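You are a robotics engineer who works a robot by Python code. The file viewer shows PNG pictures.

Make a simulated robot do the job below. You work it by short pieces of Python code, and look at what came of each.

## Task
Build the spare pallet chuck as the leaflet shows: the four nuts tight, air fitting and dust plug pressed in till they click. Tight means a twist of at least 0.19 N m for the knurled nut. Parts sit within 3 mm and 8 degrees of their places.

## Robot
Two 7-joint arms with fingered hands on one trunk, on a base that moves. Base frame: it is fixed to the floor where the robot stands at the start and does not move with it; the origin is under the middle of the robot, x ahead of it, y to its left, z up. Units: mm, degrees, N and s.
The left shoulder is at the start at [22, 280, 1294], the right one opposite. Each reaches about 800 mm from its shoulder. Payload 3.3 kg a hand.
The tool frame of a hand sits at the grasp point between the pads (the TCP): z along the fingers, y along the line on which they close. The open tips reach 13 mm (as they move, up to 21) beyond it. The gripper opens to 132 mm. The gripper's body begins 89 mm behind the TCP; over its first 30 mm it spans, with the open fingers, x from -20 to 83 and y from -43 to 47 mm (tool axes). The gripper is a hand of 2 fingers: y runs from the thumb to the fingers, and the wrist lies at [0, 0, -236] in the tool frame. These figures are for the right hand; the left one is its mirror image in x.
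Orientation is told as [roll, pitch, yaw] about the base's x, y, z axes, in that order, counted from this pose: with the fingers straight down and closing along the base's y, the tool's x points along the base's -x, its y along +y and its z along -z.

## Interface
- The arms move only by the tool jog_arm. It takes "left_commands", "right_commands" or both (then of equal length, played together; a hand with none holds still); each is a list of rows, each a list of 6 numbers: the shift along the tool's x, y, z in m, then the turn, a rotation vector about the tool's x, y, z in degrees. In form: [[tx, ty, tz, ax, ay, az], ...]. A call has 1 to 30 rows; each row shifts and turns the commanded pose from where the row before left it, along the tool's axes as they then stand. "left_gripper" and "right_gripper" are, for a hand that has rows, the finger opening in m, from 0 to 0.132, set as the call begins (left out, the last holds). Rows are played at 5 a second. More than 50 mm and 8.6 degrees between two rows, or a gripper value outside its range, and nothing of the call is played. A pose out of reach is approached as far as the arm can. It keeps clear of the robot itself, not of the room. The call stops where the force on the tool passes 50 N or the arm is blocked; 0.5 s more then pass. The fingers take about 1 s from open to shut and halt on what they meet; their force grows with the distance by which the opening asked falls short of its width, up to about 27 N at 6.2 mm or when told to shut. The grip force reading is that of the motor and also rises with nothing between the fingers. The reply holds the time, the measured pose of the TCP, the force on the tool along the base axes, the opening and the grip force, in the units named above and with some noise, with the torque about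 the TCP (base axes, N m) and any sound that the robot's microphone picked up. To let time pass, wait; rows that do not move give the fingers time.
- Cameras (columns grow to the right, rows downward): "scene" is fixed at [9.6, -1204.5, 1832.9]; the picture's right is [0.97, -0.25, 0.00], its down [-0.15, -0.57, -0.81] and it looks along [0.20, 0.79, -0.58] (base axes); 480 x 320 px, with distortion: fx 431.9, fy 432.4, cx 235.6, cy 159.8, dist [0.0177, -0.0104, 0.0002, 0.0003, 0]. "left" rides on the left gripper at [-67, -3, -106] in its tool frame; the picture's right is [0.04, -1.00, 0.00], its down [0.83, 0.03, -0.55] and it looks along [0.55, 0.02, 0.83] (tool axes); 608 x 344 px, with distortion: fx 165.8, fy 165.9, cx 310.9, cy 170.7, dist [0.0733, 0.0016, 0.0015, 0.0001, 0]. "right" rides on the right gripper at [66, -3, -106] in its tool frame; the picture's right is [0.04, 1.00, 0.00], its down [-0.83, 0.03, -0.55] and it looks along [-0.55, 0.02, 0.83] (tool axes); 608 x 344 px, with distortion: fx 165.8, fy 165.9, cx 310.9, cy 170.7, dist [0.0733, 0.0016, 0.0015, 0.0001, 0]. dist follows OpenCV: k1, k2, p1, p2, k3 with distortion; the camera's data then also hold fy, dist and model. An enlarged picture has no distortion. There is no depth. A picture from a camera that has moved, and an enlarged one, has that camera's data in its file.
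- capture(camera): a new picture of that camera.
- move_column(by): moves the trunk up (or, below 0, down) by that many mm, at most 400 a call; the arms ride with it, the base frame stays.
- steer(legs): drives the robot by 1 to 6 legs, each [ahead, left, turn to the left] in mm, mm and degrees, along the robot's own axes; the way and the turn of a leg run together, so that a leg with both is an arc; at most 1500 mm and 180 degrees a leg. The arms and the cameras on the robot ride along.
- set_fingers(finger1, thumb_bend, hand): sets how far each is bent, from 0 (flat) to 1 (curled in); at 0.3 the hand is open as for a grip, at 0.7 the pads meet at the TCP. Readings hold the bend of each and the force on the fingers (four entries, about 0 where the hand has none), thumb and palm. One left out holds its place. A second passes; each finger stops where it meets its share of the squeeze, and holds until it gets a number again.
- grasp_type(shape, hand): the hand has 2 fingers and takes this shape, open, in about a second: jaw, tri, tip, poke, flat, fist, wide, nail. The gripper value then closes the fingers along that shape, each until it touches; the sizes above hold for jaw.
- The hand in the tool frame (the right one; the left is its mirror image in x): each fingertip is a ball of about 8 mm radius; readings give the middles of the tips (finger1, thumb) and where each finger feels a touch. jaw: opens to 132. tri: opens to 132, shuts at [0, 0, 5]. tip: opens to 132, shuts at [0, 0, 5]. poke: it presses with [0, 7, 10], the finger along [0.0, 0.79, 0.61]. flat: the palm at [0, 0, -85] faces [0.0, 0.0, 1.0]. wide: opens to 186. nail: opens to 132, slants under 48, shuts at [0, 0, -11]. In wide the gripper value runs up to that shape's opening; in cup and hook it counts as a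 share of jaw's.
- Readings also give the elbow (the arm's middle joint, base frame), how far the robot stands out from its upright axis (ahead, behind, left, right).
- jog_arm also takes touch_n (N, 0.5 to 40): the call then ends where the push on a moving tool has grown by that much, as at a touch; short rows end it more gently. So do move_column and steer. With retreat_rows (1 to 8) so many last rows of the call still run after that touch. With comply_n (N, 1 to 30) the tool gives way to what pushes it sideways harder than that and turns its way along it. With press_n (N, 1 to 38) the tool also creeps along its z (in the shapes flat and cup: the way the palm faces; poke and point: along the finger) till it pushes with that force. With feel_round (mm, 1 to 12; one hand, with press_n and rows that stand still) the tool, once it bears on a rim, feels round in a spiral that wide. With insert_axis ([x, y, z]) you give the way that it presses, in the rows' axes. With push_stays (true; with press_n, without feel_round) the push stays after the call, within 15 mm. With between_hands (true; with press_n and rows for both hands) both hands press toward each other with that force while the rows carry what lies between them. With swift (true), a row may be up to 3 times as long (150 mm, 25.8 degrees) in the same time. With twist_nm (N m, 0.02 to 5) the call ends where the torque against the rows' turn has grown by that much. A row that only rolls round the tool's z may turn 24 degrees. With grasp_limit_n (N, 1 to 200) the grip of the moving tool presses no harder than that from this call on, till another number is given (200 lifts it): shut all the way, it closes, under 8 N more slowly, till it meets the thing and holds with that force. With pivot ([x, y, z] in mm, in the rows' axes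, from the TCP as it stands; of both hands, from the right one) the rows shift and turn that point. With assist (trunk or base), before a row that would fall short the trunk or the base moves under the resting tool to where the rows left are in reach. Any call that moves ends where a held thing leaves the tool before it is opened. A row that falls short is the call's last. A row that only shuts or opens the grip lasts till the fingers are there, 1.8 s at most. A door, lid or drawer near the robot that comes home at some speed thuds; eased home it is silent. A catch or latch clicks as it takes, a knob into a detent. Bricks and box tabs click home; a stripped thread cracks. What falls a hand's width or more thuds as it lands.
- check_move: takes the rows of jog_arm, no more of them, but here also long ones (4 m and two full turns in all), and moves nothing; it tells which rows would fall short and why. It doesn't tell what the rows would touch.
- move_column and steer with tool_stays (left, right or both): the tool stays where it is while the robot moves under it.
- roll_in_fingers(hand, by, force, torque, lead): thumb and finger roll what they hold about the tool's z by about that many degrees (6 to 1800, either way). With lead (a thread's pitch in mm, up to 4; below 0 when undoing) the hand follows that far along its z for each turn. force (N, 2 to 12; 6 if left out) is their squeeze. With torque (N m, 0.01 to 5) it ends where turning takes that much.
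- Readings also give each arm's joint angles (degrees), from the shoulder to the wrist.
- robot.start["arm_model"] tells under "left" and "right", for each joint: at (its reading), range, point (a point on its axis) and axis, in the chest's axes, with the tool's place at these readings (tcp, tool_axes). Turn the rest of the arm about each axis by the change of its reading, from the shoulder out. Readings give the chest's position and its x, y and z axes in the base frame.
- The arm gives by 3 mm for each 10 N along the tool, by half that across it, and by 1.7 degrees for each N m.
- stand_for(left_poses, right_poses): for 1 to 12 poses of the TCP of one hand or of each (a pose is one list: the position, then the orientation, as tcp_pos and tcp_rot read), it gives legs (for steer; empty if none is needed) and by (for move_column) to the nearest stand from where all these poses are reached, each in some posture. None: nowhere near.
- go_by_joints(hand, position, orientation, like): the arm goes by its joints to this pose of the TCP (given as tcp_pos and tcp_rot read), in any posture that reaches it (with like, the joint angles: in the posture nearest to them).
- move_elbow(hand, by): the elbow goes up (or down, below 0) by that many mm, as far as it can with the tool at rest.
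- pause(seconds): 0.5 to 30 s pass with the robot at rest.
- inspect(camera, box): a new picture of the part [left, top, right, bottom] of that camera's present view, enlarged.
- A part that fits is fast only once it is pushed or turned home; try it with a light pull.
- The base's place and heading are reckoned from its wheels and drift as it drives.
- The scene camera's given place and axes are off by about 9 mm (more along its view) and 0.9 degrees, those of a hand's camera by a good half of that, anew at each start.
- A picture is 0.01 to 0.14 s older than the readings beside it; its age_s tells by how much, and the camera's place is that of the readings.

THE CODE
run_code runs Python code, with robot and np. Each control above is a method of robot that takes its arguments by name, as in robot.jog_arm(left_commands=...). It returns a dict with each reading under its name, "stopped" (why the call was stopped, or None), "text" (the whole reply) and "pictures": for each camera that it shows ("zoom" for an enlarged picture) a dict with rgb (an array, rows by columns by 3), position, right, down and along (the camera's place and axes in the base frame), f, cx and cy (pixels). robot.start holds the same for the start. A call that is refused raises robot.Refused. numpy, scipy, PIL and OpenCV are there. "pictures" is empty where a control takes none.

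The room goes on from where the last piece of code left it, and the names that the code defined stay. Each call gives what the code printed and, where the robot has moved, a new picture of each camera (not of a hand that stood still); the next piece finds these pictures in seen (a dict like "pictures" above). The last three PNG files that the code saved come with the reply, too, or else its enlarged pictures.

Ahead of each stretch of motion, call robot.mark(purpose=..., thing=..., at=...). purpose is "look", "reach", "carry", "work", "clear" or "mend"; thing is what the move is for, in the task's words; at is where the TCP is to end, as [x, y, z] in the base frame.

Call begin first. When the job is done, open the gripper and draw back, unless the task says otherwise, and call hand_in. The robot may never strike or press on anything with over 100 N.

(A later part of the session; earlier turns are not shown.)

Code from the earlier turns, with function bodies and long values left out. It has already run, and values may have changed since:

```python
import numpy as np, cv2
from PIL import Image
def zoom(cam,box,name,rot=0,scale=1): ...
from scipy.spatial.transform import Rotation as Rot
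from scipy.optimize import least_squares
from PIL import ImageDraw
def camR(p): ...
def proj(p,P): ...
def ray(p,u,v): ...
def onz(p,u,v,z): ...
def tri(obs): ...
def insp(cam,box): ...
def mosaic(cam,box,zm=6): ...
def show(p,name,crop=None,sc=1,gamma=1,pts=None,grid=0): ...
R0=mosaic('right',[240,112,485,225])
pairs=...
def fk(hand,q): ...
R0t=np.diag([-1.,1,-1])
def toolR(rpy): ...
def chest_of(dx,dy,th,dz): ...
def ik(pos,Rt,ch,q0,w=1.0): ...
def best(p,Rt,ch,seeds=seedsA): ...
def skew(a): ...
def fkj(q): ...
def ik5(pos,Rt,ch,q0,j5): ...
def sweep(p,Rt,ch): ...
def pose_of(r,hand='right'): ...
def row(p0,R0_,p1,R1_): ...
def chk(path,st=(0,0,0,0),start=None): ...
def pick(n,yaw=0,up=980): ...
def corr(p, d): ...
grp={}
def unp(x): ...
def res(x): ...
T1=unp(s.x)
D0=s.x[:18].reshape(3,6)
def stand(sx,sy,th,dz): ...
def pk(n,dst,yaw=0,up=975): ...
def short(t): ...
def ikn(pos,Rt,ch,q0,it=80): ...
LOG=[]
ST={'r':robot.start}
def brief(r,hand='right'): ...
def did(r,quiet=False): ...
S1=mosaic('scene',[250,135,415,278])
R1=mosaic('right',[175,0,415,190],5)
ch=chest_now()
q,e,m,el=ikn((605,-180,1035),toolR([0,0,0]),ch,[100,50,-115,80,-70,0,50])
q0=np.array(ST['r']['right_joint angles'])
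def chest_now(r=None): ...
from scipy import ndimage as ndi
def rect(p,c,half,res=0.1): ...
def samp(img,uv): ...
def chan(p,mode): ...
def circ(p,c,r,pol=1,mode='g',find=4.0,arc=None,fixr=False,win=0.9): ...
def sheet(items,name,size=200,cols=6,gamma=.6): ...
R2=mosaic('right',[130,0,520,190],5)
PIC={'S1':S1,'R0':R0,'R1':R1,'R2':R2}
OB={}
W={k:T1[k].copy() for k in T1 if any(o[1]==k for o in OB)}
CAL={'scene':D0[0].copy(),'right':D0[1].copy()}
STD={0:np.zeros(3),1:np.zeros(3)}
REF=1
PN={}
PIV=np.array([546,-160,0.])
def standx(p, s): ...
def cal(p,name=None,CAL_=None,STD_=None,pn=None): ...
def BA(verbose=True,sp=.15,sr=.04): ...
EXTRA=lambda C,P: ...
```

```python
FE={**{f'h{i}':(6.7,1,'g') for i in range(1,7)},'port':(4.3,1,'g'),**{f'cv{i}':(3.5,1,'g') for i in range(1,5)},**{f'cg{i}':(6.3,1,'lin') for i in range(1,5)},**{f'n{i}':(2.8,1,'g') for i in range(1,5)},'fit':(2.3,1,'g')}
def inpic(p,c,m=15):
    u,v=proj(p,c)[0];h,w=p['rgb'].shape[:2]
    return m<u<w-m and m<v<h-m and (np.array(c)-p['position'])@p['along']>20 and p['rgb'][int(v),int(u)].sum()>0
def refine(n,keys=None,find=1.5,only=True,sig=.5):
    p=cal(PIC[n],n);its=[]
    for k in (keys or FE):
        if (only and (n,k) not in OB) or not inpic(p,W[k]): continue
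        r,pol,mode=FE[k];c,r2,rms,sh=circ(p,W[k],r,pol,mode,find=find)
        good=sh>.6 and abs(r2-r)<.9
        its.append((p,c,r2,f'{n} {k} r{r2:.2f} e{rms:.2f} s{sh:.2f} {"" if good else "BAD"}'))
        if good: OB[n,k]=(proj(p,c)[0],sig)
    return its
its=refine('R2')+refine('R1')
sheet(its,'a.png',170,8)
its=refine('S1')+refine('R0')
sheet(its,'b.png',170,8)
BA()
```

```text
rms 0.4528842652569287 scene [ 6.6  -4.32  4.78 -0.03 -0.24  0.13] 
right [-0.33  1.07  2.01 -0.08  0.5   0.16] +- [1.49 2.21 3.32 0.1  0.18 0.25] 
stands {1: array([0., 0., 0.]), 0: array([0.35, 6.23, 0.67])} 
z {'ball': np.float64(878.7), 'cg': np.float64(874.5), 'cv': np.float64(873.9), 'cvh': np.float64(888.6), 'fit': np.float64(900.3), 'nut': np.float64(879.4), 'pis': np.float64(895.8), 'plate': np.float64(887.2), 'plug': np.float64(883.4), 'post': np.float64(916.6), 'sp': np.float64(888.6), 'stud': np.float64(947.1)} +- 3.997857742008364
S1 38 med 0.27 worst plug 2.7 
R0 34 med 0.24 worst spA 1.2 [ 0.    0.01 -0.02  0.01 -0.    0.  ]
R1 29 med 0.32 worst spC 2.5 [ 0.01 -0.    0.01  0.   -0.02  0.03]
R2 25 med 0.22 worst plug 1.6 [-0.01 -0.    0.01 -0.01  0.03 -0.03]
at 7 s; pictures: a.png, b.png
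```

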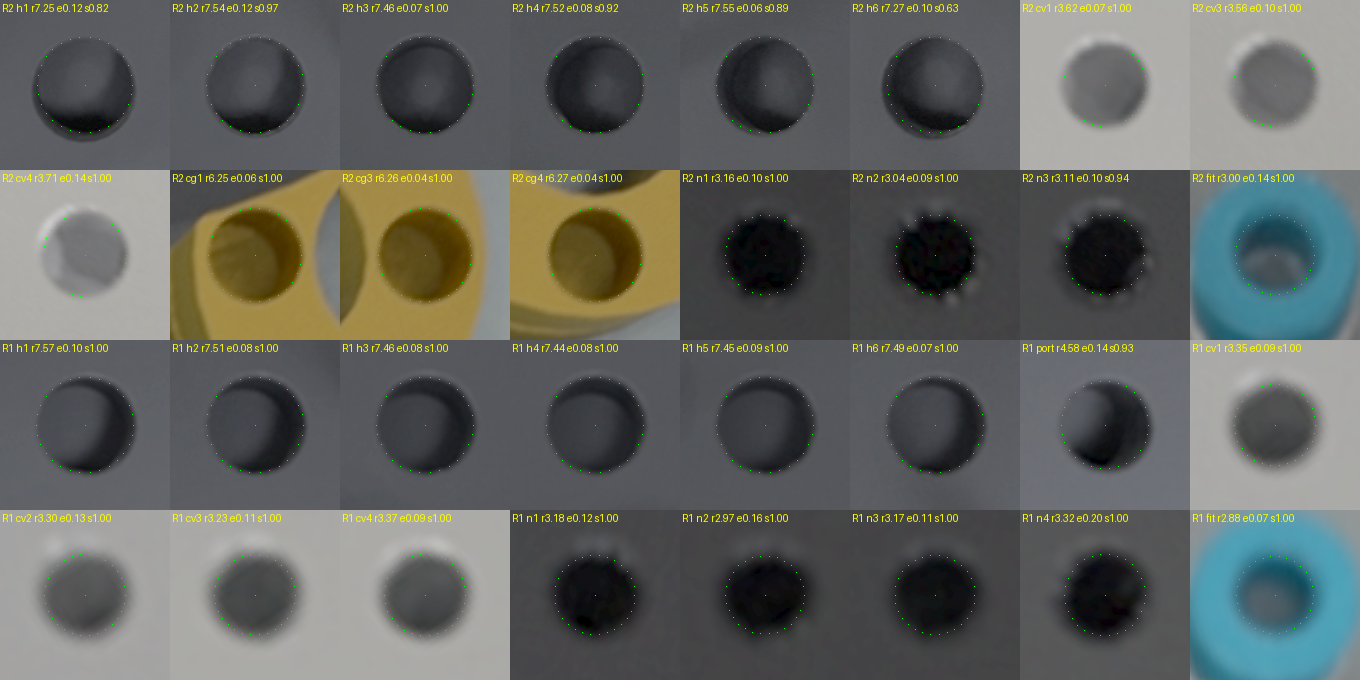

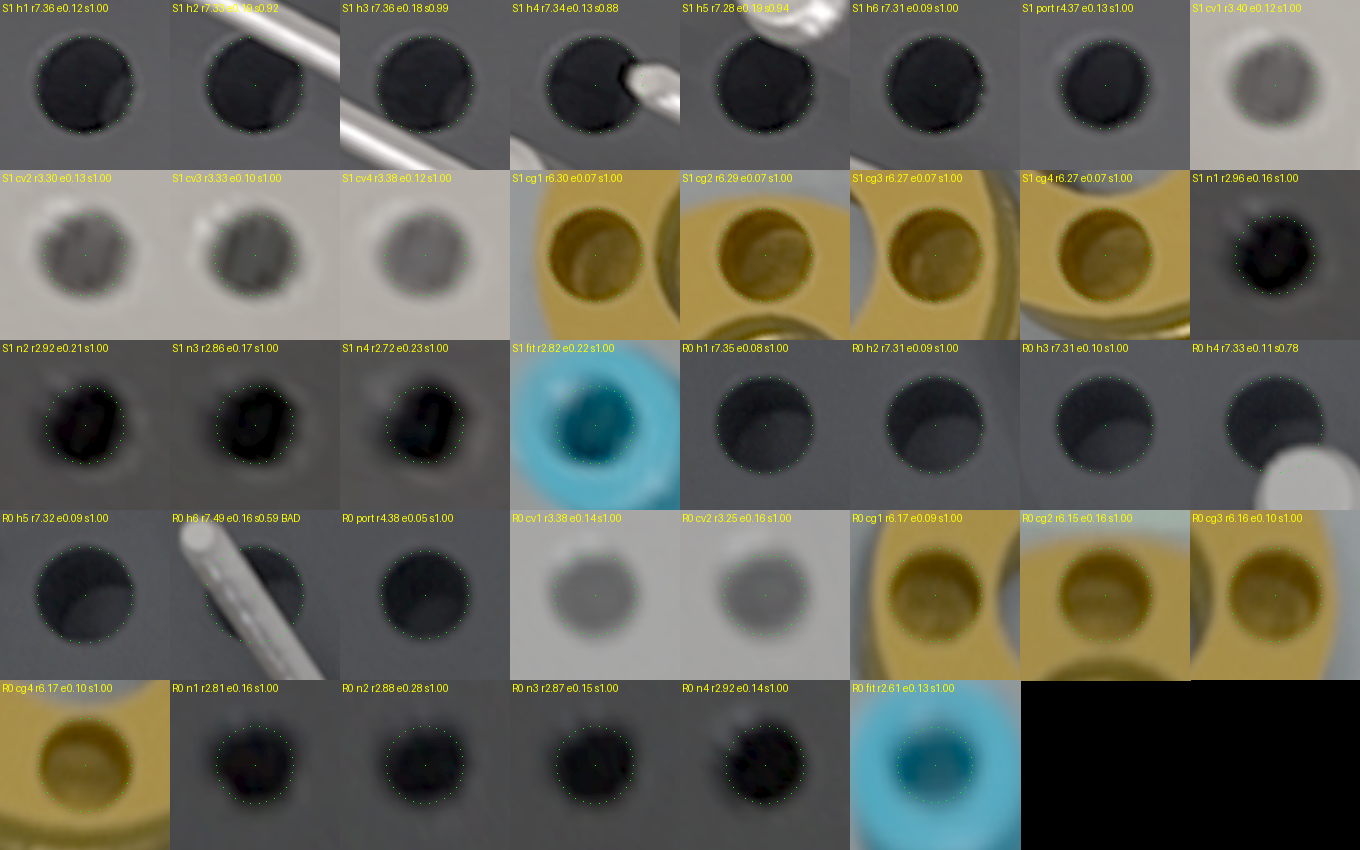

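```python
def plan(pts,start=None,v=32,vr=7.,blend=25,hand='right',nmin=2,R_end=None):
    """pts: list of (x,y,z,yaw). smooth rows from the measured pose"""
    p0,Rs=start or pose_of(ST['r'],hand)
    e0=Rot.from_matrix(Rs@R0t).as_euler('xyz',degrees=True)
    K=[np.r_[p0,e0[2]]]+[np.array(q,float) for q in pts]
    D=[K[0]]
    for i in range(1,len(K)-1):
        a,b,c=K[i-1],K[i],K[i+1];la=np.linalg.norm((b-a)[:3]);lc=np.linalg.norm((c-b)[:3])
        bl=blend[i-1] if hasattr(blend,'__len__') else blend
        ta=min(bl,la*.5)/max(la,1e-6);tc=min(bl,lc*.5)/max(lc,1e-6);A=b+(a-b)*ta;C=b+(c-b)*tc
        for t in np.linspace(0,1,9): D.append((1-t)**2*A+2*t*(1-t)*b+t*t*C)
    D.append(K[-1]);D=np.array(D);dd=np.diff(D,axis=0)
    s=np.r_[0,np.cumsum(np.maximum(np.maximum(np.linalg.norm(dd[:,:3],axis=1)/v,np.abs(dd[:,3])/vr),1e-9))]
    L=s[-1];n=max(nmin,int(np.ceil(L+2))) if L>.35 else nmin
    w=np.minimum(1,np.minimum((np.arange(n)+1)/3,(n-np.arange(n))/3));u=np.cumsum(w)/w.sum()*L
    rows=[];p,R=p0,Rs
    for i,t in enumerate(u):
        q=np.array([np.interp(t,s,D[:,j]) for j in range(4)]);f=min(1,t/L*1.5)
        tilt=e0[:2]*(1-f)+(np.array(R_end)*f if R_end is not None else 0)
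        R1=toolR([tilt[0],tilt[1],q[3]]);rows.append([float(a) for a in row(p,R,q[:3],R1)]);p,R=q[:3],R1
    return rows
def go(pts,grip=None,v=32,vr=7.,blend=25,still=0,quiet=False,nmin=2,R_end=None,check=True,**kw):
    rows=plan(pts,v=v,vr=vr,blend=blend,nmin=nmin,R_end=R_end)+[[0]*6]*still
    assert len(rows)<=30,len(rows)
    if check:
        t=robot.check_move(right_commands=rows)['text']
        if not t.startswith('every'): raise RuntimeError(t)
    if grip is not None: kw['right_gripper']=grip/1000
    return did(robot.jog_arm(right_commands=rows,**kw),quiet)
for k in ('fit','port','spE','post'): print(k,W[k])
robot.mark(purpose='reach',thing='air fitting',at=[float(W['fit'][0]),float(W['fit'][1]),895])
r=go([(W['fit'][0]-10,W['fit'][1],975,0),(W['fit'][0],W['fit'][1],940,0)],grip=30)
```

```text
fit [ 702.73 -206.52  900.31]
port [ 486.26 -210.32  887.21]
spE [ 716.76 -260.3   888.6 ]
post [ 549.33 -153.49  916.58]
t 9.1 stop: None | pos [702.9, -207.3, 938.2] rot [0.0, 0.3, 0.1] F [0.7, -0.1, 0.0] T [0.02, 0.0, -0.01] w 37.3 gf 6.6 tips [[-0.1, 24.6, 4.4], [0.0, -30.4, 4.4]] q [100.9, 49.5, -129.1, 60.0, -65.6, 21.0, 44.3]
   >> right joints allow a turn about the tool's z of: [140.0, -220.0]
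at 9 s; pictures: scene, right
```

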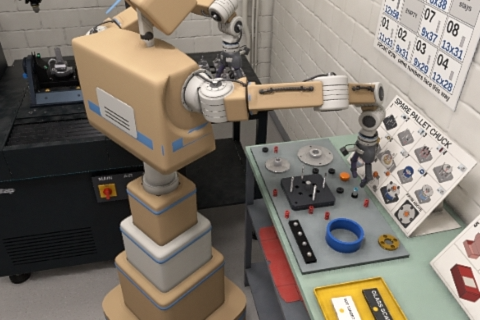

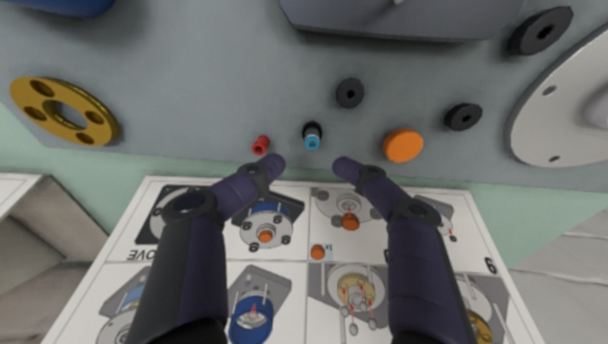

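```python
r=robot.capture(camera='right');print([k for k in r]);print(r['text'][:600])
r=did(robot.pause(seconds=0.5))
def snap(name,box,zm=5,cam='right'):
    p=mosaic(cam,box,zm);p['cam']=cam;p['stand']=CUR;p['tcp']=pose_of(ST['r']);p['tips']=np.array(ST['r']['right_fingertips'])
    if name: PIC[name]=p
    return p
CUR=1
R3=snap('R3',[0,0,607,230],3.5);S3=snap(None,[320,125,400,200],6,'scene')
p,Rm=R3['tcp'];tp=[p+Rm@t for t in R3['tips']]+[p]
print(R3['rgb'].shape,Rm.T@(R3['position']-p))
show(R3,'a.png',gamma=.7,sc=.7,grid=100,pts=proj(cal(R3),list(W.values())+tp))
show(S3,'b.png',gamma=.7,sc=2,grid=50,pts=proj(cal(S3),list(W.values())+tp))
```

```text
['stopped', 'text', 'taken', 'pictures']
taken
t 9.7 stop: None | pos [702.9, -207.3, 938.4] rot [0.0, 0.2, 0.1] F [-0.1, 0.4, 0.3] T [0.0, 0.0, -0.03] w 29.8 gf 0.1 tips [[0.7, 20.8, 5.2], [0.0, -24.1, 5.8]] q [101.0, 49.6, -129.1, 60.2, -65.5, 20.9, 44.4]
(813, 2000, 3) [  65.57   -1.39 -105.87]
at 10 s; pictures: scene, right, a.png, b.png
```

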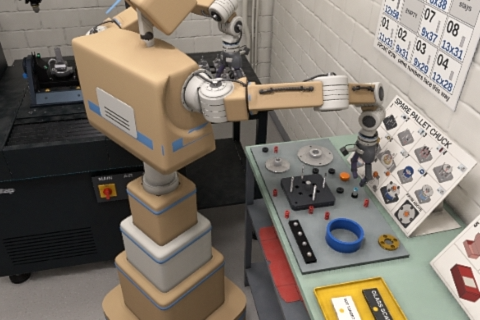

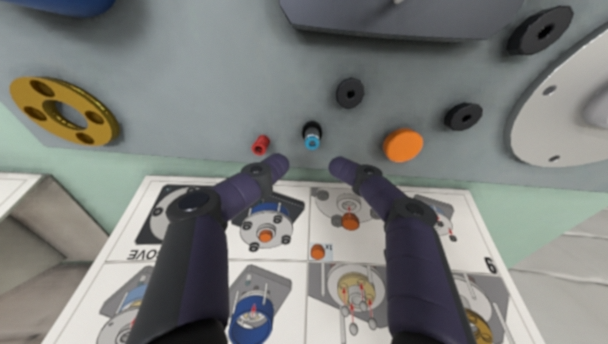

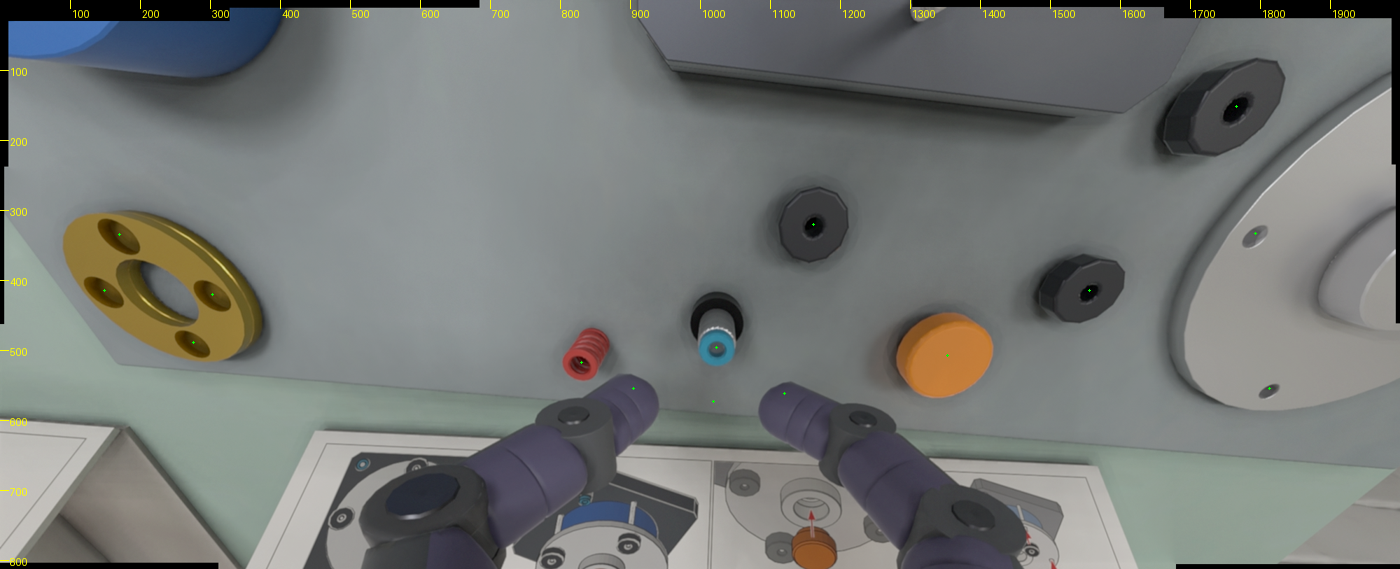

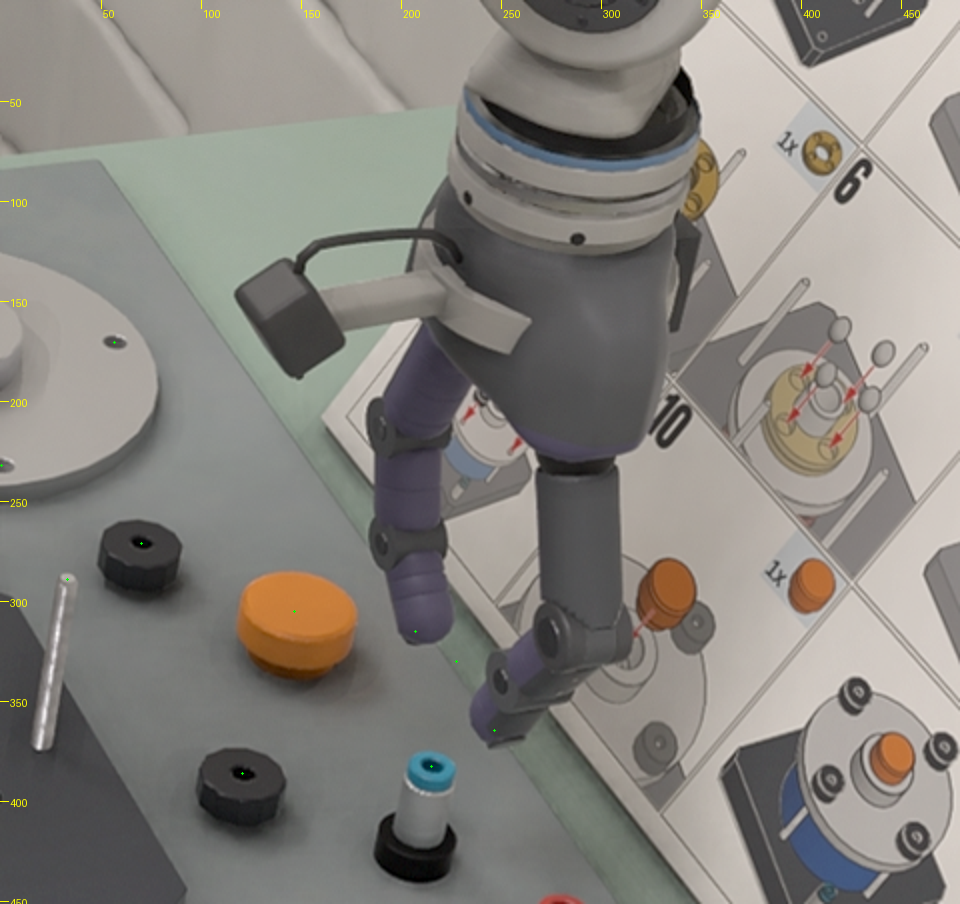

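```python
its=refine('R3',['cg1','cg2','cg3','cg4','n1','n2','n3','cv1','cv2','fit'],only=False,find=2)
sheet(its,'c.png',130,10)
BA()
p,Rm=R3['tcp']
cr,cs=cal(R3,'R3'),cal(S3)
for k,a,b in [('f tip',(788,411),(424,614)),('f DIP',(863,419),(381,544)),('f PIP',(974,515),(378,425)),('t DIP',(573,416),(501,678)),('t PIP',(422,495),(548,635))]:
    X,e=tri([(cr,a[0]/.7,a[1]/.7),(cs,b[0]/2,b[1]/2)]);print(k,Rm.T@(X-p),np.round(e,2))
print('cam in tool',Rm.T@(cr['position']-p))
Z3=snap(None,[262,140,363,197],6)
def ballring(p,c,r):
    d=c-p['position'];L=np.linalg.norm(d);d/=L;a=np.cross(d,[1,0,0]);a/=np.linalg.norm(a);b=np.cross(d,a)
    t=np.radians(np.arange(0,360,10));return c-d*r*r/L+r*np.sqrt(1-(r/L)**2)*(np.cos(t)[:,None]*a+np.sin(t)[:,None]*b)
cz=cal(Z3,'R3');tp=[p+Rm@t for t in R3['tips']]
show(Z3,'a.png',sc=2,gamma=.6,grid=50,pts=proj(cz,np.vstack([ballring(cz,t,8) for t in tp])))
show(S3,'b.png',crop=[170,250,320,400],sc=6,gamma=.6,grid=20,pts=proj(cs,np.vstack([ballring(cs,t,8) for t in tp])))
```

```text
rms 0.4602208013189896 scene [ 5.98 -5.13  3.84  0.   -0.25  0.2 ] 
right [0.21 0.63 1.72 0.02 0.5  0.23] +- [1.16 2.11 3.15 0.07 0.1  0.14] 
stands {1: array([0., 0., 0.]), 0: array([0.33, 5.95, 0.64])} 
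z {'ball': np.float64(878.8), 'cg': np.float64(874.9), 'cv': np.float64(873.9), 'cvh': np.float64(888.6), 'fit': np.float64(900.6), 'nut': np.float64(879.4), 'pis': np.float64(895.8), 'plate': np.float64(887.3), 'plug': np.float64(883.6), 'post': np.float64(916.7), 'sp': np.float64(888.7), 'stud': np.float64(947.2)} +- 3.730280051624492
S1 38 med 0.31 worst plug 2.7 
R0 34 med 0.28 worst spA 1.4 [ 0.    0.01 -0.01  0.    0.    0.  ]
R1 29 med 0.33 worst spC 2.5 [ 0.01 -0.01  0.01  0.   -0.01  0.03]
R2 25 med 0.21 worst plug 1.6 [-0.03  0.12 -0.02  0.02  0.04 -0.04]
R3 10 med 0.09 worst n1 0.3 [ 0.01 -0.13  0.02 -0.03 -0.02  0.  ]
f tip [-1.68 22.09 -0.13] [0.15 0.15]
f DIP [  5.87  38.17 -14.43] [0.04 0.04]
f PIP [  7.59  48.77 -48.48] [0.1 0.1]
t DIP [  7.9  -32.71 -21.27] [0.24 0.24]
t PIP [  9.44 -50.82 -50.07] [0.15 0.15]
cam in tool [  64.19   -1.11 -104.7 ]
at 10 s; pictures: c.png, a.png, b.png
```

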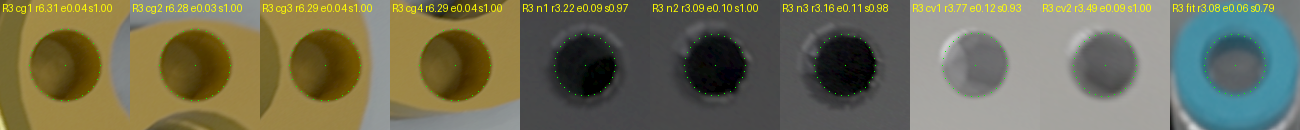

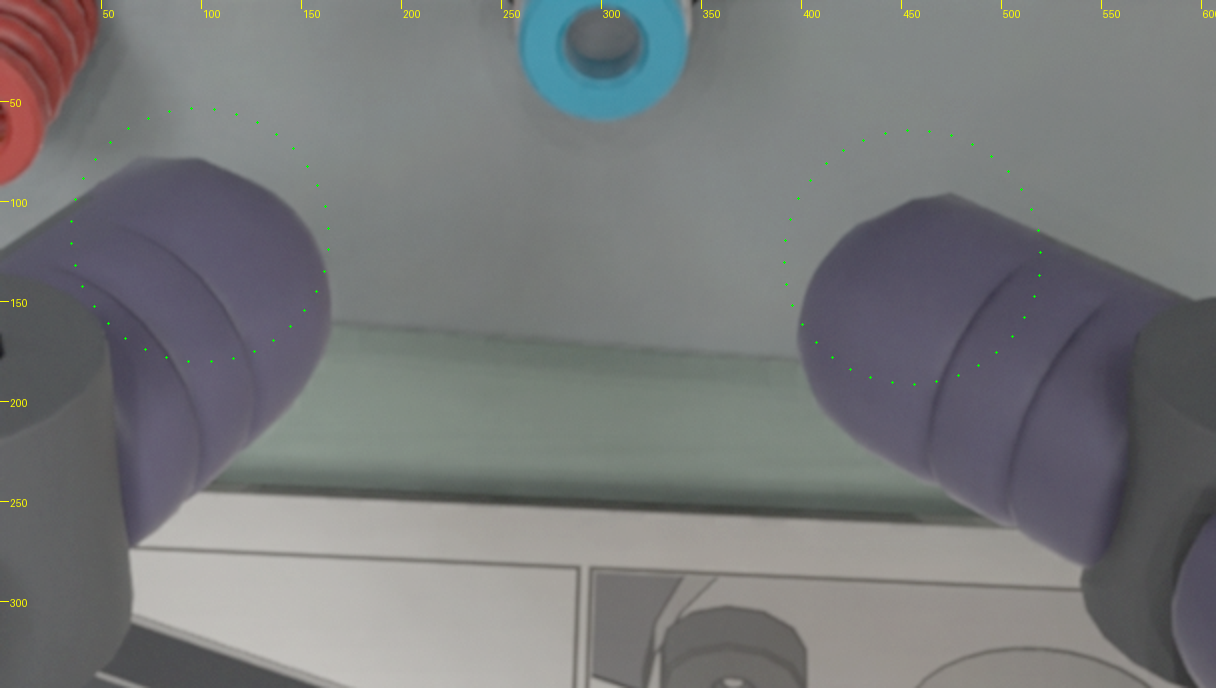

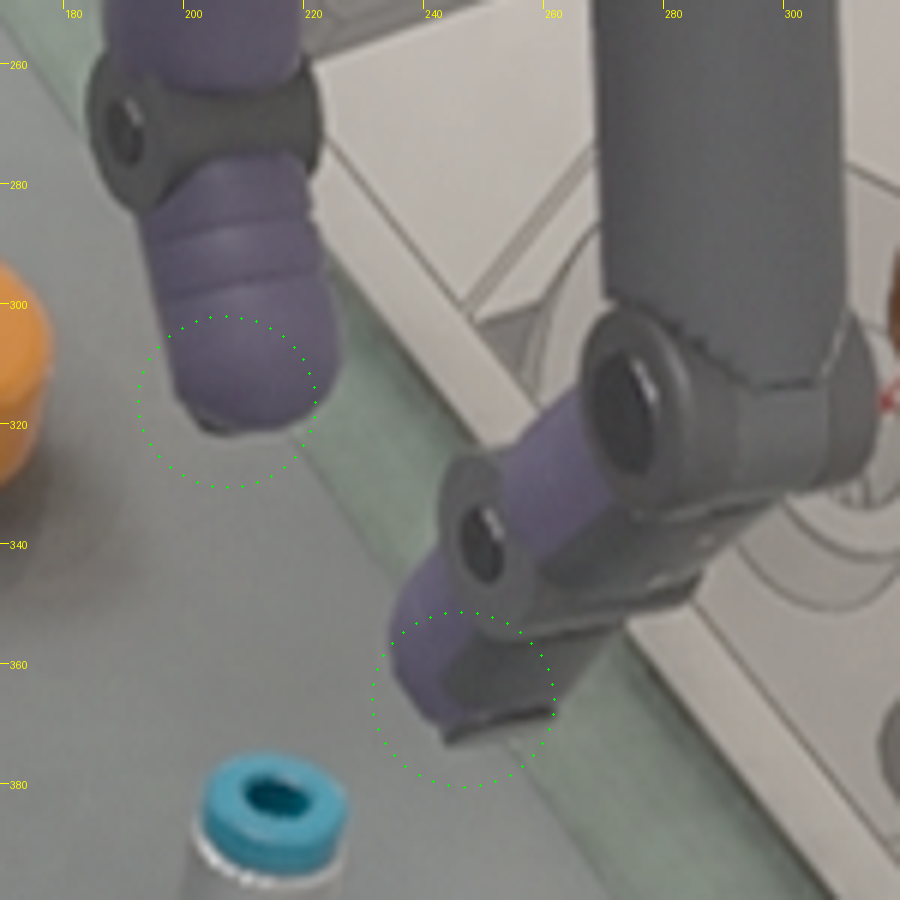

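```python
p,Rm=R3['tcp']
TIPOBS=[(Z3,p+Rm@np.array([.2,20.8,5.3]),(463,160),5.),(Z3,p+Rm@np.array([.2,-24.1,5.5]),(100,143),5.),(S3,p+Rm@np.array([.2,20.8,5.3]),(210.5,306.5),1.2),(S3,p+Rm@np.array([.2,-24.1,5.5]),(249.5,358),2.)]
def EXTRA(C,P): return np.concatenate([(proj(corr(pp,C[pp['cam']]),X)[0]-uv)/sg for pp,X,uv,sg in TIPOBS])
BA();print(EXTRA(CAL,None))
cr=cal(R3,'R3');print('cam in tool',Rm.T@(cr['position']-p))
for k in W: print(k,W[k],end='; ')
cs=cal(S1)
# fitting dimensions from the scene view
f=W['fit'];pts=[]
for z,r_ in [(0,5.5),(-5,6.3),(-22,10),(-31,10)]:
    pts+=[f+[r_*np.cos(t),r_*np.sin(t),z] for t in np.radians(np.arange(0,360,20))]
u,v=proj(cs,f)[0]
show(S1,'a.png',crop=[u-50,v-25,u+40,v+70],sc=9,gamma=.6,pts=proj(cs,pts))
zoom('right',[290,110,335,160],'b.png',180,2)
```

```text
rms 0.47535962359039846 scene [ 5.96 -0.18  7.5   0.01 -0.25  0.18] 
right [-0.31 -3.04  6.4  -0.    0.49  0.22] +- [0.47 0.41 1.04 0.06 0.07 0.1 ] 
stands {1: array([0., 0., 0.]), 0: array([0.58, 5.99, 0.64])} 
z {'ball': np.float64(873.0), 'cg': np.float64(869.0), 'cv': np.float64(868.1), 'cvh': np.float64(882.8), 'fit': np.float64(894.7), 'nut': np.float64(873.6), 'pis': np.float64(890.0), 'plate': np.float64(881.5), 'plug': np.float64(877.8), 'post': np.float64(910.9), 'sp': np.float64(882.9), 'stud': np.float64(941.4)} +- 1.1755398076257417
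S1 38 med 0.31 worst plug 2.7 
R0 34 med 0.28 worst spA 1.3 [ 0.    0.01 -0.01  0.    0.    0.01]
R1 29 med 0.33 worst spC 2.5 [ 0.04 -0.01  0.    0.   -0.03  0.02]
R2 25 med 0.21 worst plug 1.5 [-0.04  0.14  0.02  0.03  0.05 -0.04]
R3 10 med 0.09 worst n1 0.4 [ 0.01 -0.14  0.01 -0.03 -0.01  0.01]
[ 0.38 -0.32 -0.67  0.2  -0.11  0.92 -0.3  -0.64]
cam in tool [ 64.66  -1.65 -98.77]
ball1 [ 451.79 -296.15  873.05]; ball2 [ 449.45 -338.7   873.05]; ball3 [ 447.44 -380.55  873.05]; ball4 [ 445.22 -422.82  873.05]; port [ 485.91 -210.54  881.47]; h1 [ 517.31 -169.98  881.47]; h2 [ 547.42 -189.5   881.47]; h3 [ 579.61 -173.09  881.47]; h4 [ 581.48 -136.88  881.47]; h5 [ 551.07 -117.19  881.47]; h6 [ 519.   -133.9   881.47]; post [ 548.88 -153.68  910.89]; sN [ 491.14 -150.55  941.39]; sR [ 546.07 -211.85  941.39]; sF [ 607.58 -156.51  941.39]; sL [552.18 -95.2  941.39]; spA [ 440.   -133.5   882.87]; spB [ 441.57 -245.34  882.87]; spC [ 524.49 -246.06  882.87]; spD [ 563.9  -283.75  882.87]; spE [ 716.58 -260.4   882.87]; fit [ 702.32 -206.61  894.73]; plug [ 709.29 -112.46  877.8 ]; n1 [ 663.56 -174.03  873.62]; n2 [682.28 -65.37 873.62]; n3 [625.04 -49.95 873.62]; n4 [488.11 127.43 873.62]; cg1 [ 699.57 -409.05  869.  ]; cg2 [ 721.23 -430.32  869.  ]; cg3 [ 699.99 -451.91  869.  ]; cg4 [ 678.35 -430.61  869.  ]; cv1 [660.8  -10.94 868.11]; cv2 [723.64  42.66 868.11]; spF [527.78 114.44 882.87]; cv3 [670.09 105.35 868.11]; cv4 [607.17  51.69 868.11]; pis [503.61  24.51 889.98]; cvh [664.62  46.12 882.82];
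at 10 s; pictures: a.png, b.png
```

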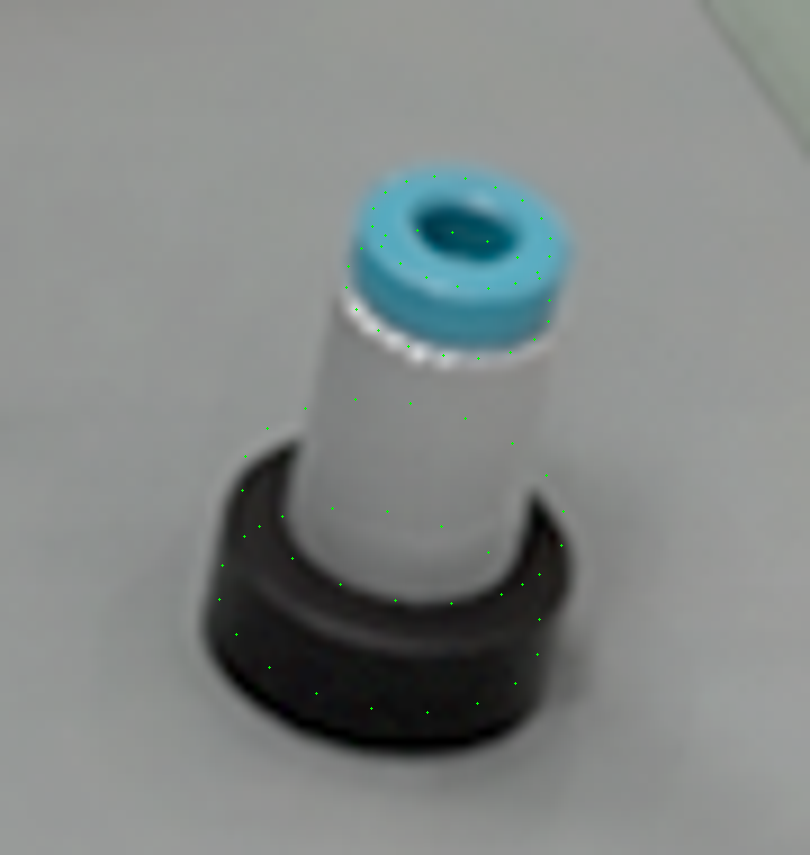

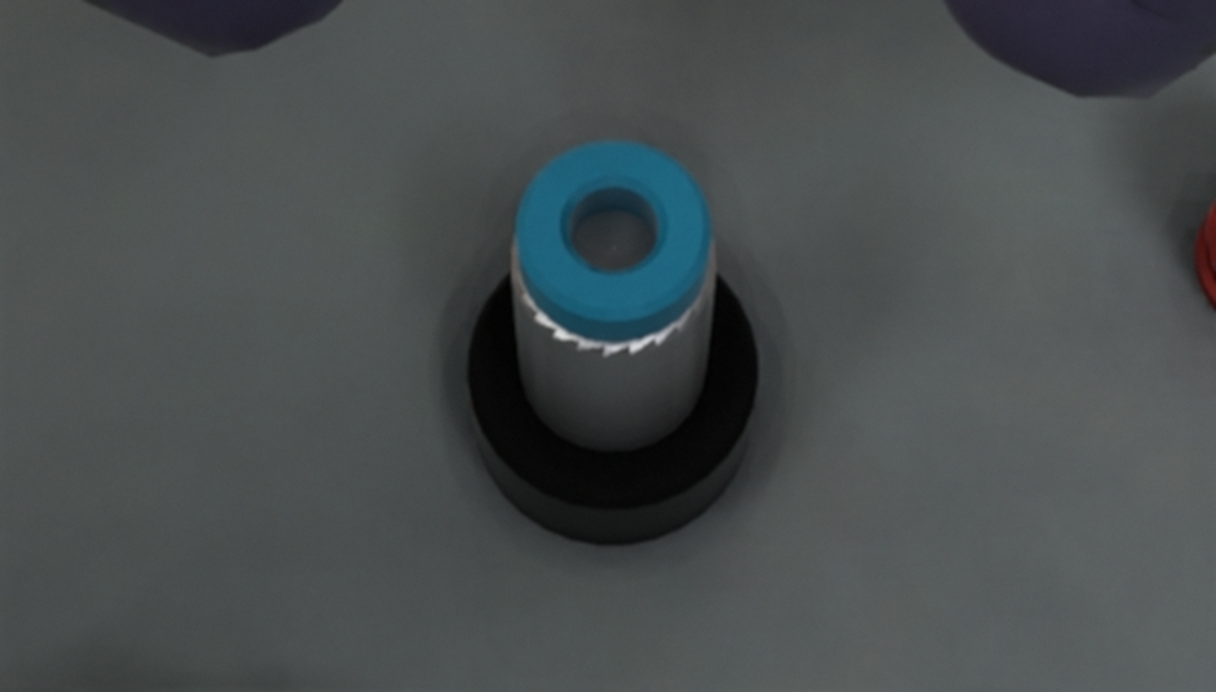

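```python
f=W['fit'];r=go([(f[0],f[1]+1.0,887.5,0)],v=20,still=2)
Z=snap(None,[262,130,363,187],6);Zs=snap(None,[320,160,400,213],6,'scene')
p,Rm=Z['tcp'];cz=cal(Z)
c,r_,e,sh=circ(cz,f,3.0,1,'g',find=2);print(c,r_,e,sh,'in tool',Rm.T@(c-p))
tp=[p+Rm@t for t in Z['tips']]
show(Z,'a.png',sc=1.6,gamma=.6,pts=proj(cz,np.vstack([ballring(cz,t,8) for t in tp]+[f])))
show(Zs,'b.png',sc=2,gamma=.6)
```

```text
t 11.3 stop: None | pos [702.4, -205.3, 887.0] rot [-0.1, -0.3, 0.1] F [-0.1, 0.0, -0.4] T [-0.02, 0.04, 0.02] w 29.6 gf 0.1 tips [[0.1, 23.0, 4.9], [0.0, -24.1, 5.8]] q [89.2, 48.0, -121.8, 53.7, -61.8, 17.5, 42.2]
   >> right joints allow a turn about the tool's z of: [150.0, -230.0]
[ 703.38 -205.46  894.73] 3.0359110984093274 0.053342237810645766 0.8111111111111111 in tool [-1.02 -0.18 -7.72]
at 11 s; pictures: scene, right, a.png, b.png
```

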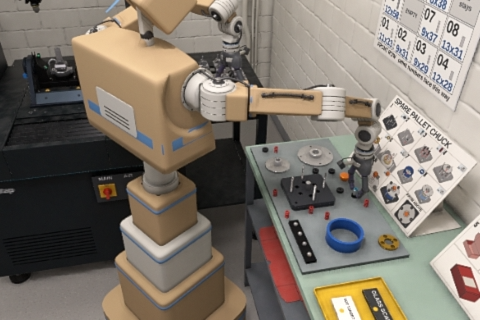

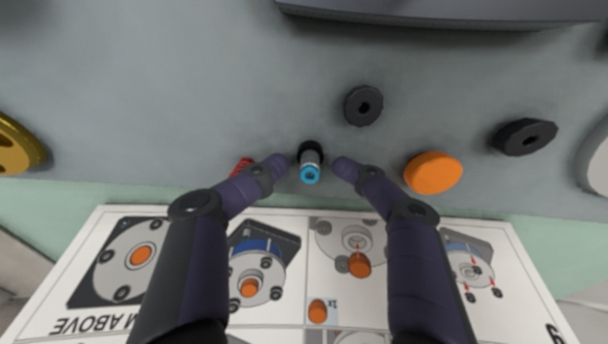

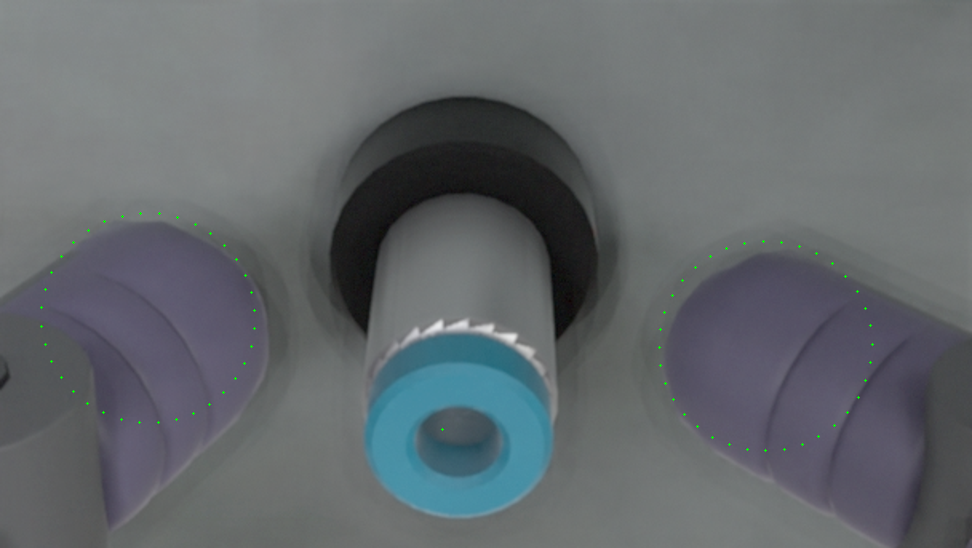

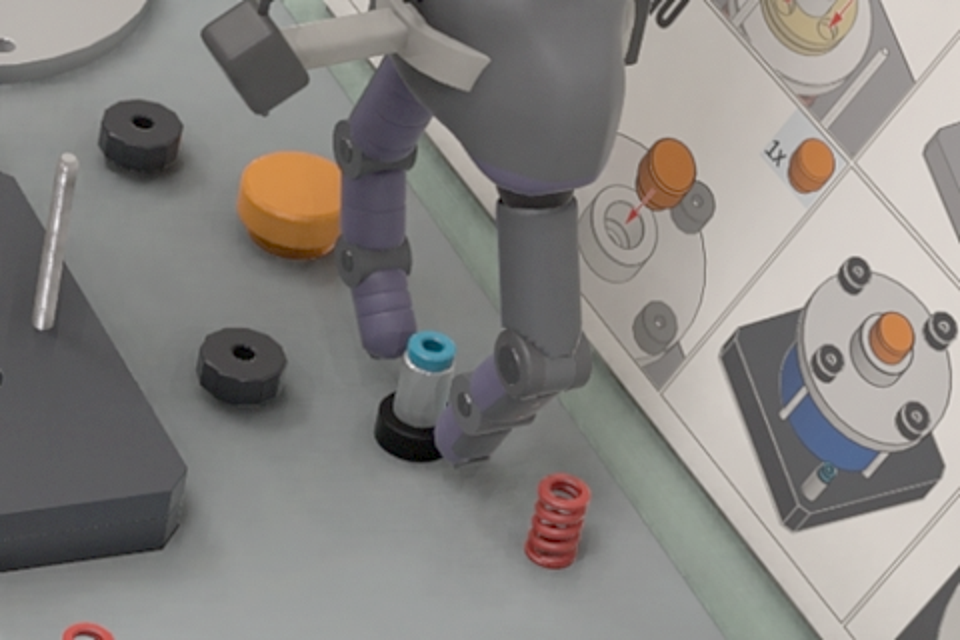

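```python
def grip(w,n=1,**kw): return did(robot.jog_arm(right_commands=[[0]*6]*n,right_gripper=w/1000,**kw))
r=grip(0,1,grasp_limit_n=22);print(r['text'])
Z=snap(None,[262,130,363,187],6);Zs=snap(None,[320,160,400,213],6,'scene')
p,Rm=Z['tcp'];cz=cal(Z)
c,r_,e,sh=circ(cz,f,3.0,1,'g',find=3);print(c,r_,e,sh,'in tool',Rm.T@(c-p))
show(Z,'a.png',sc=1.6,gamma=.6)
show(Zs,'b.png',sc=2,gamma=.6)
```

```text
t 12.9 stop: None | pos [702.6, -205.4, 887.0] rot [-0.1, -0.3, 0.0] F [0.7, -0.4, 0.9] T [0.02, 0.01, -0.03] w 9.1 gf 22.6 tips [[0.6, 10.7, 4.9], [-0.8, -11.8, 4.4]] q [89.2, 48.0, -121.8, 53.7, -61.8, 17.5, 42.2]
   >> right joints allow a turn about the tool's z of: [150.0, -230.0]
t: 12.9
left_tcp_pos: [365.4, 190.9, 1115.3]
left_tcp_rot: [0.1, 0.1, 31.6]
left_contact_force: [0.6, 0.3, 0.1]
left_mean force: [-0.1, -0.02, 0.07]
left_ft_torque: [0.0, 0.0, 0.01]
left_gripper_width: 131.8
left_gripper_force: 0.0
left_shape: jaw
left_bend: [0.3, 0.3]
left_finger forces: [0.1, 0.0, 0.1, 0.0, 0.0, 0.0]
left_fingertips: [[0.5, 73.7, 4.5], [0.4, -75.8, 5.1]]
left_joint angles: [118.0, -13.3, -96.8, 75.7, -83.8, 29.1, -91.0]
left_elbow: [191.1, 321.9, 1422.6]
right_tcp_pos: [702.6, -205.4, 887.0]
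right_tcp_rot: [-0.1, -0.3, 0.0]
right_contact_force: [0.7, -0.4, 0.9]
right_mean force: [0.2, -0.01, -0.09]
right_ft_torque: [0.02, 0.01, -0.03]
right_gripper_width: 9.1
right_gripper_force: 22.6
right_shape: jaw
right_bend: [0.68, 0.67]
right_finger forces: [20.5, 0.1, 0.0, 0.0, 21.0, 0.1]
right_fingertips: [[0.6, 10.7, 4.9], [-0.8, -11.8, 4.4]]
right_touch: [[0.8, 7.1, 5.0], [1.1, -7.7, 3.8]]
right_joint angles: [89.2, 48.0, -121.8, 53.7, -61.8, 17.5, 42.2]
right_elbow: [516.5, -265.4, 1276.2]
right joints allow a turn about the tool's z of: [150.0, -230.0]
trunk travel left (down, up): [-575.0, 186.0]
robot x, y, heading: [63.2, 22.7, 31.8]
stands out: [467.0, 300.0, 340.0, 582.0]
chest position: [70.8, 21.2, 1293.8]
chest axes: [[0.851, 0.525, -0.0113], [-0.525, 0.8511, 0.0025], [0.0109, 0.0038, 0.9999]]
[ 703.05 -204.83  894.73] 3.1015481804867724 0.06277679854011857 0.7777777777777778 in tool [-0.49  0.56 -7.73]
at 13 s; pictures: scene, right, a.png, b.png
```

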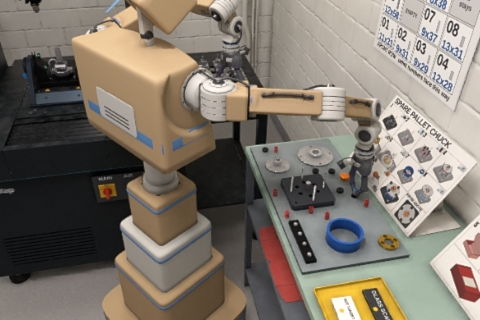

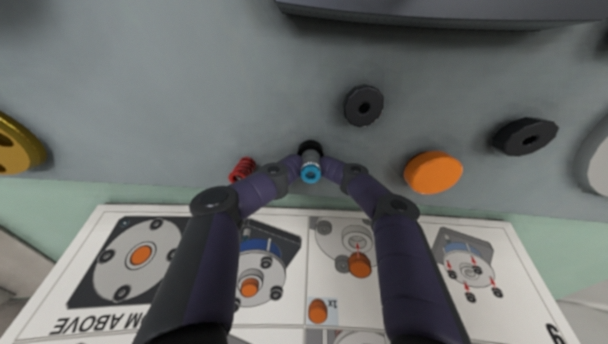

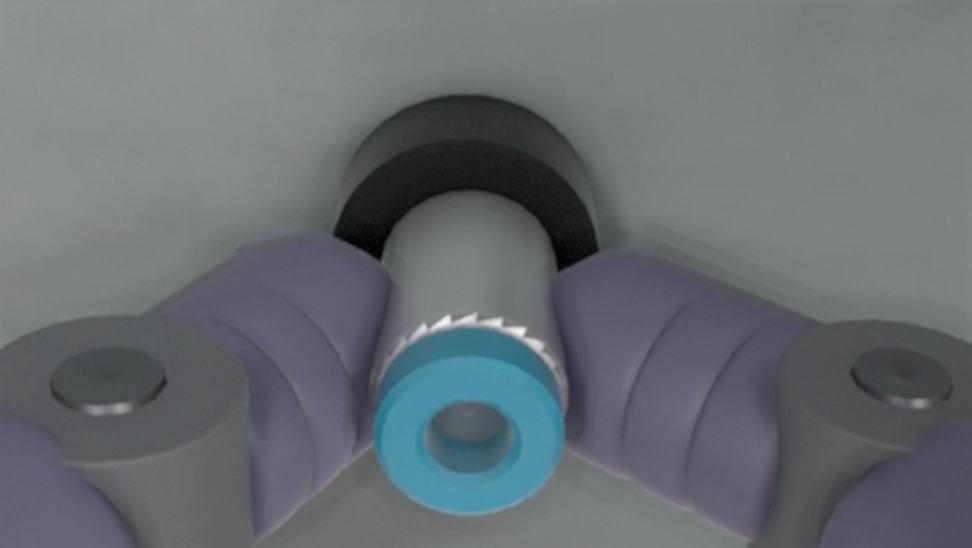

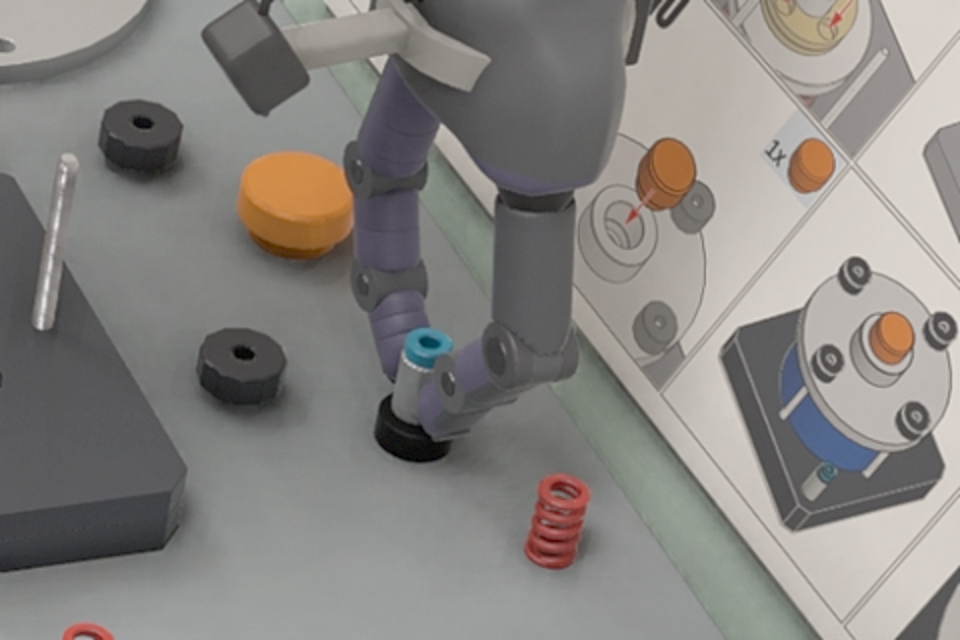

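```python
pt=W['port'];robot.mark(purpose='carry',thing='air fitting',at=[float(pt[0]),float(pt[1]),899])
p,_=pose_of(ST['r'])
r=go([(p[0],p[1],915,0)],v=10)
Zs=snap(None,[320,150,400,203],6,'scene');show(Zs,'b.png',sc=2,gamma=.6)
print(robot.check_move(right_commands=plan([(p[0],p[1],985,0),(pt[0],pt[1],985,41),(pt[0],pt[1],925,41)],blend=35))['text'])
```

```text
t 14.2 stop: None | pos [702.9, -205.2, 915.8] rot [0.1, -0.1, -0.3] F [-0.2, -0.4, -0.2] T [0.02, -0.03, 0.0] w 9.1 gf 22.3 tips [[0.6, 10.7, 4.9], [-0.8, -11.8, 4.4]] q [93.6, 49.4, -121.3, 56.2, -66.2, 17.3, 41.8]
   >> right joints allow a turn about the tool's z of: [150.0, -220.0]
every row is in reach
right fingertips at the last pose, as now bent (base frame): [[478.0, -203.0, 921.0], [493.0, -220.0, 922.0]]
at 14 s; pictures: scene, right, b.png
```

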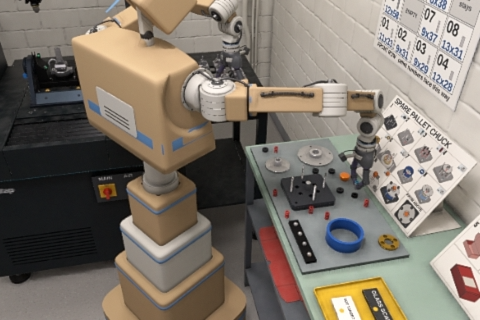

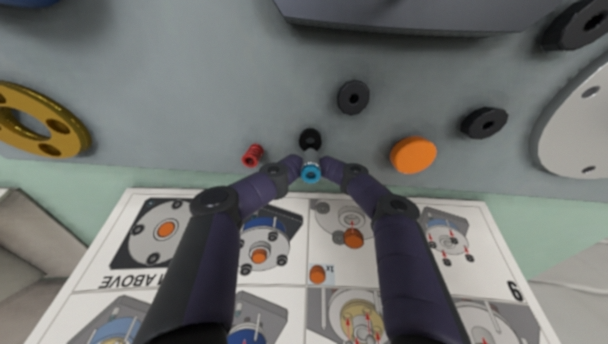

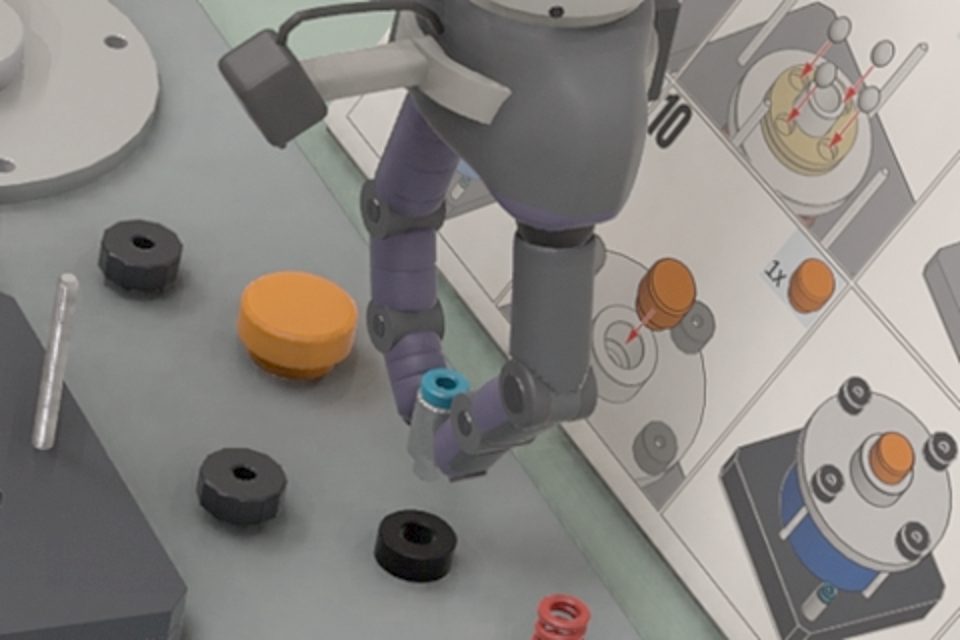

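```python
p,_=pose_of(ST['r'])
r=go([(p[0]-25,p[1],985,0),(pt[0]+5,pt[1],985,41),(pt[0],pt[1],917,41)],blend=30,still=2)
R4=snap('R4',[170,60,470,260],4.5);Z=snap(None,[262,120,363,190],6);Zs=snap(None,[260,170,340,223],6,'scene')
show(R4,'c.png',gamma=.6,sc=.9,pts=proj(cal(R4),list(W.values())))
show(Z,'a.png',sc=1.6,gamma=.6,grid=50)
show(Zs,'b.png',sc=2,gamma=.6,grid=50)
```

```text
t 17.1 stop: None | pos [484.6, -210.0, 917.8] rot [0.0, 0.2, 41.1] F [-0.2, -0.1, 0.1] T [0.03, -0.02, 0.02] w 9.1 gf 21.6 tips [[0.6, 10.7, 4.9], [-0.8, -11.8, 4.4]] q [103.7, 76.3, -125.2, 129.1, -70.5, -11.3, 40.5]
   >> right joints allow a turn about the tool's z of: [130.0, -210.0]
at 17 s; pictures: scene, right, c.png, a.png, b.png
```

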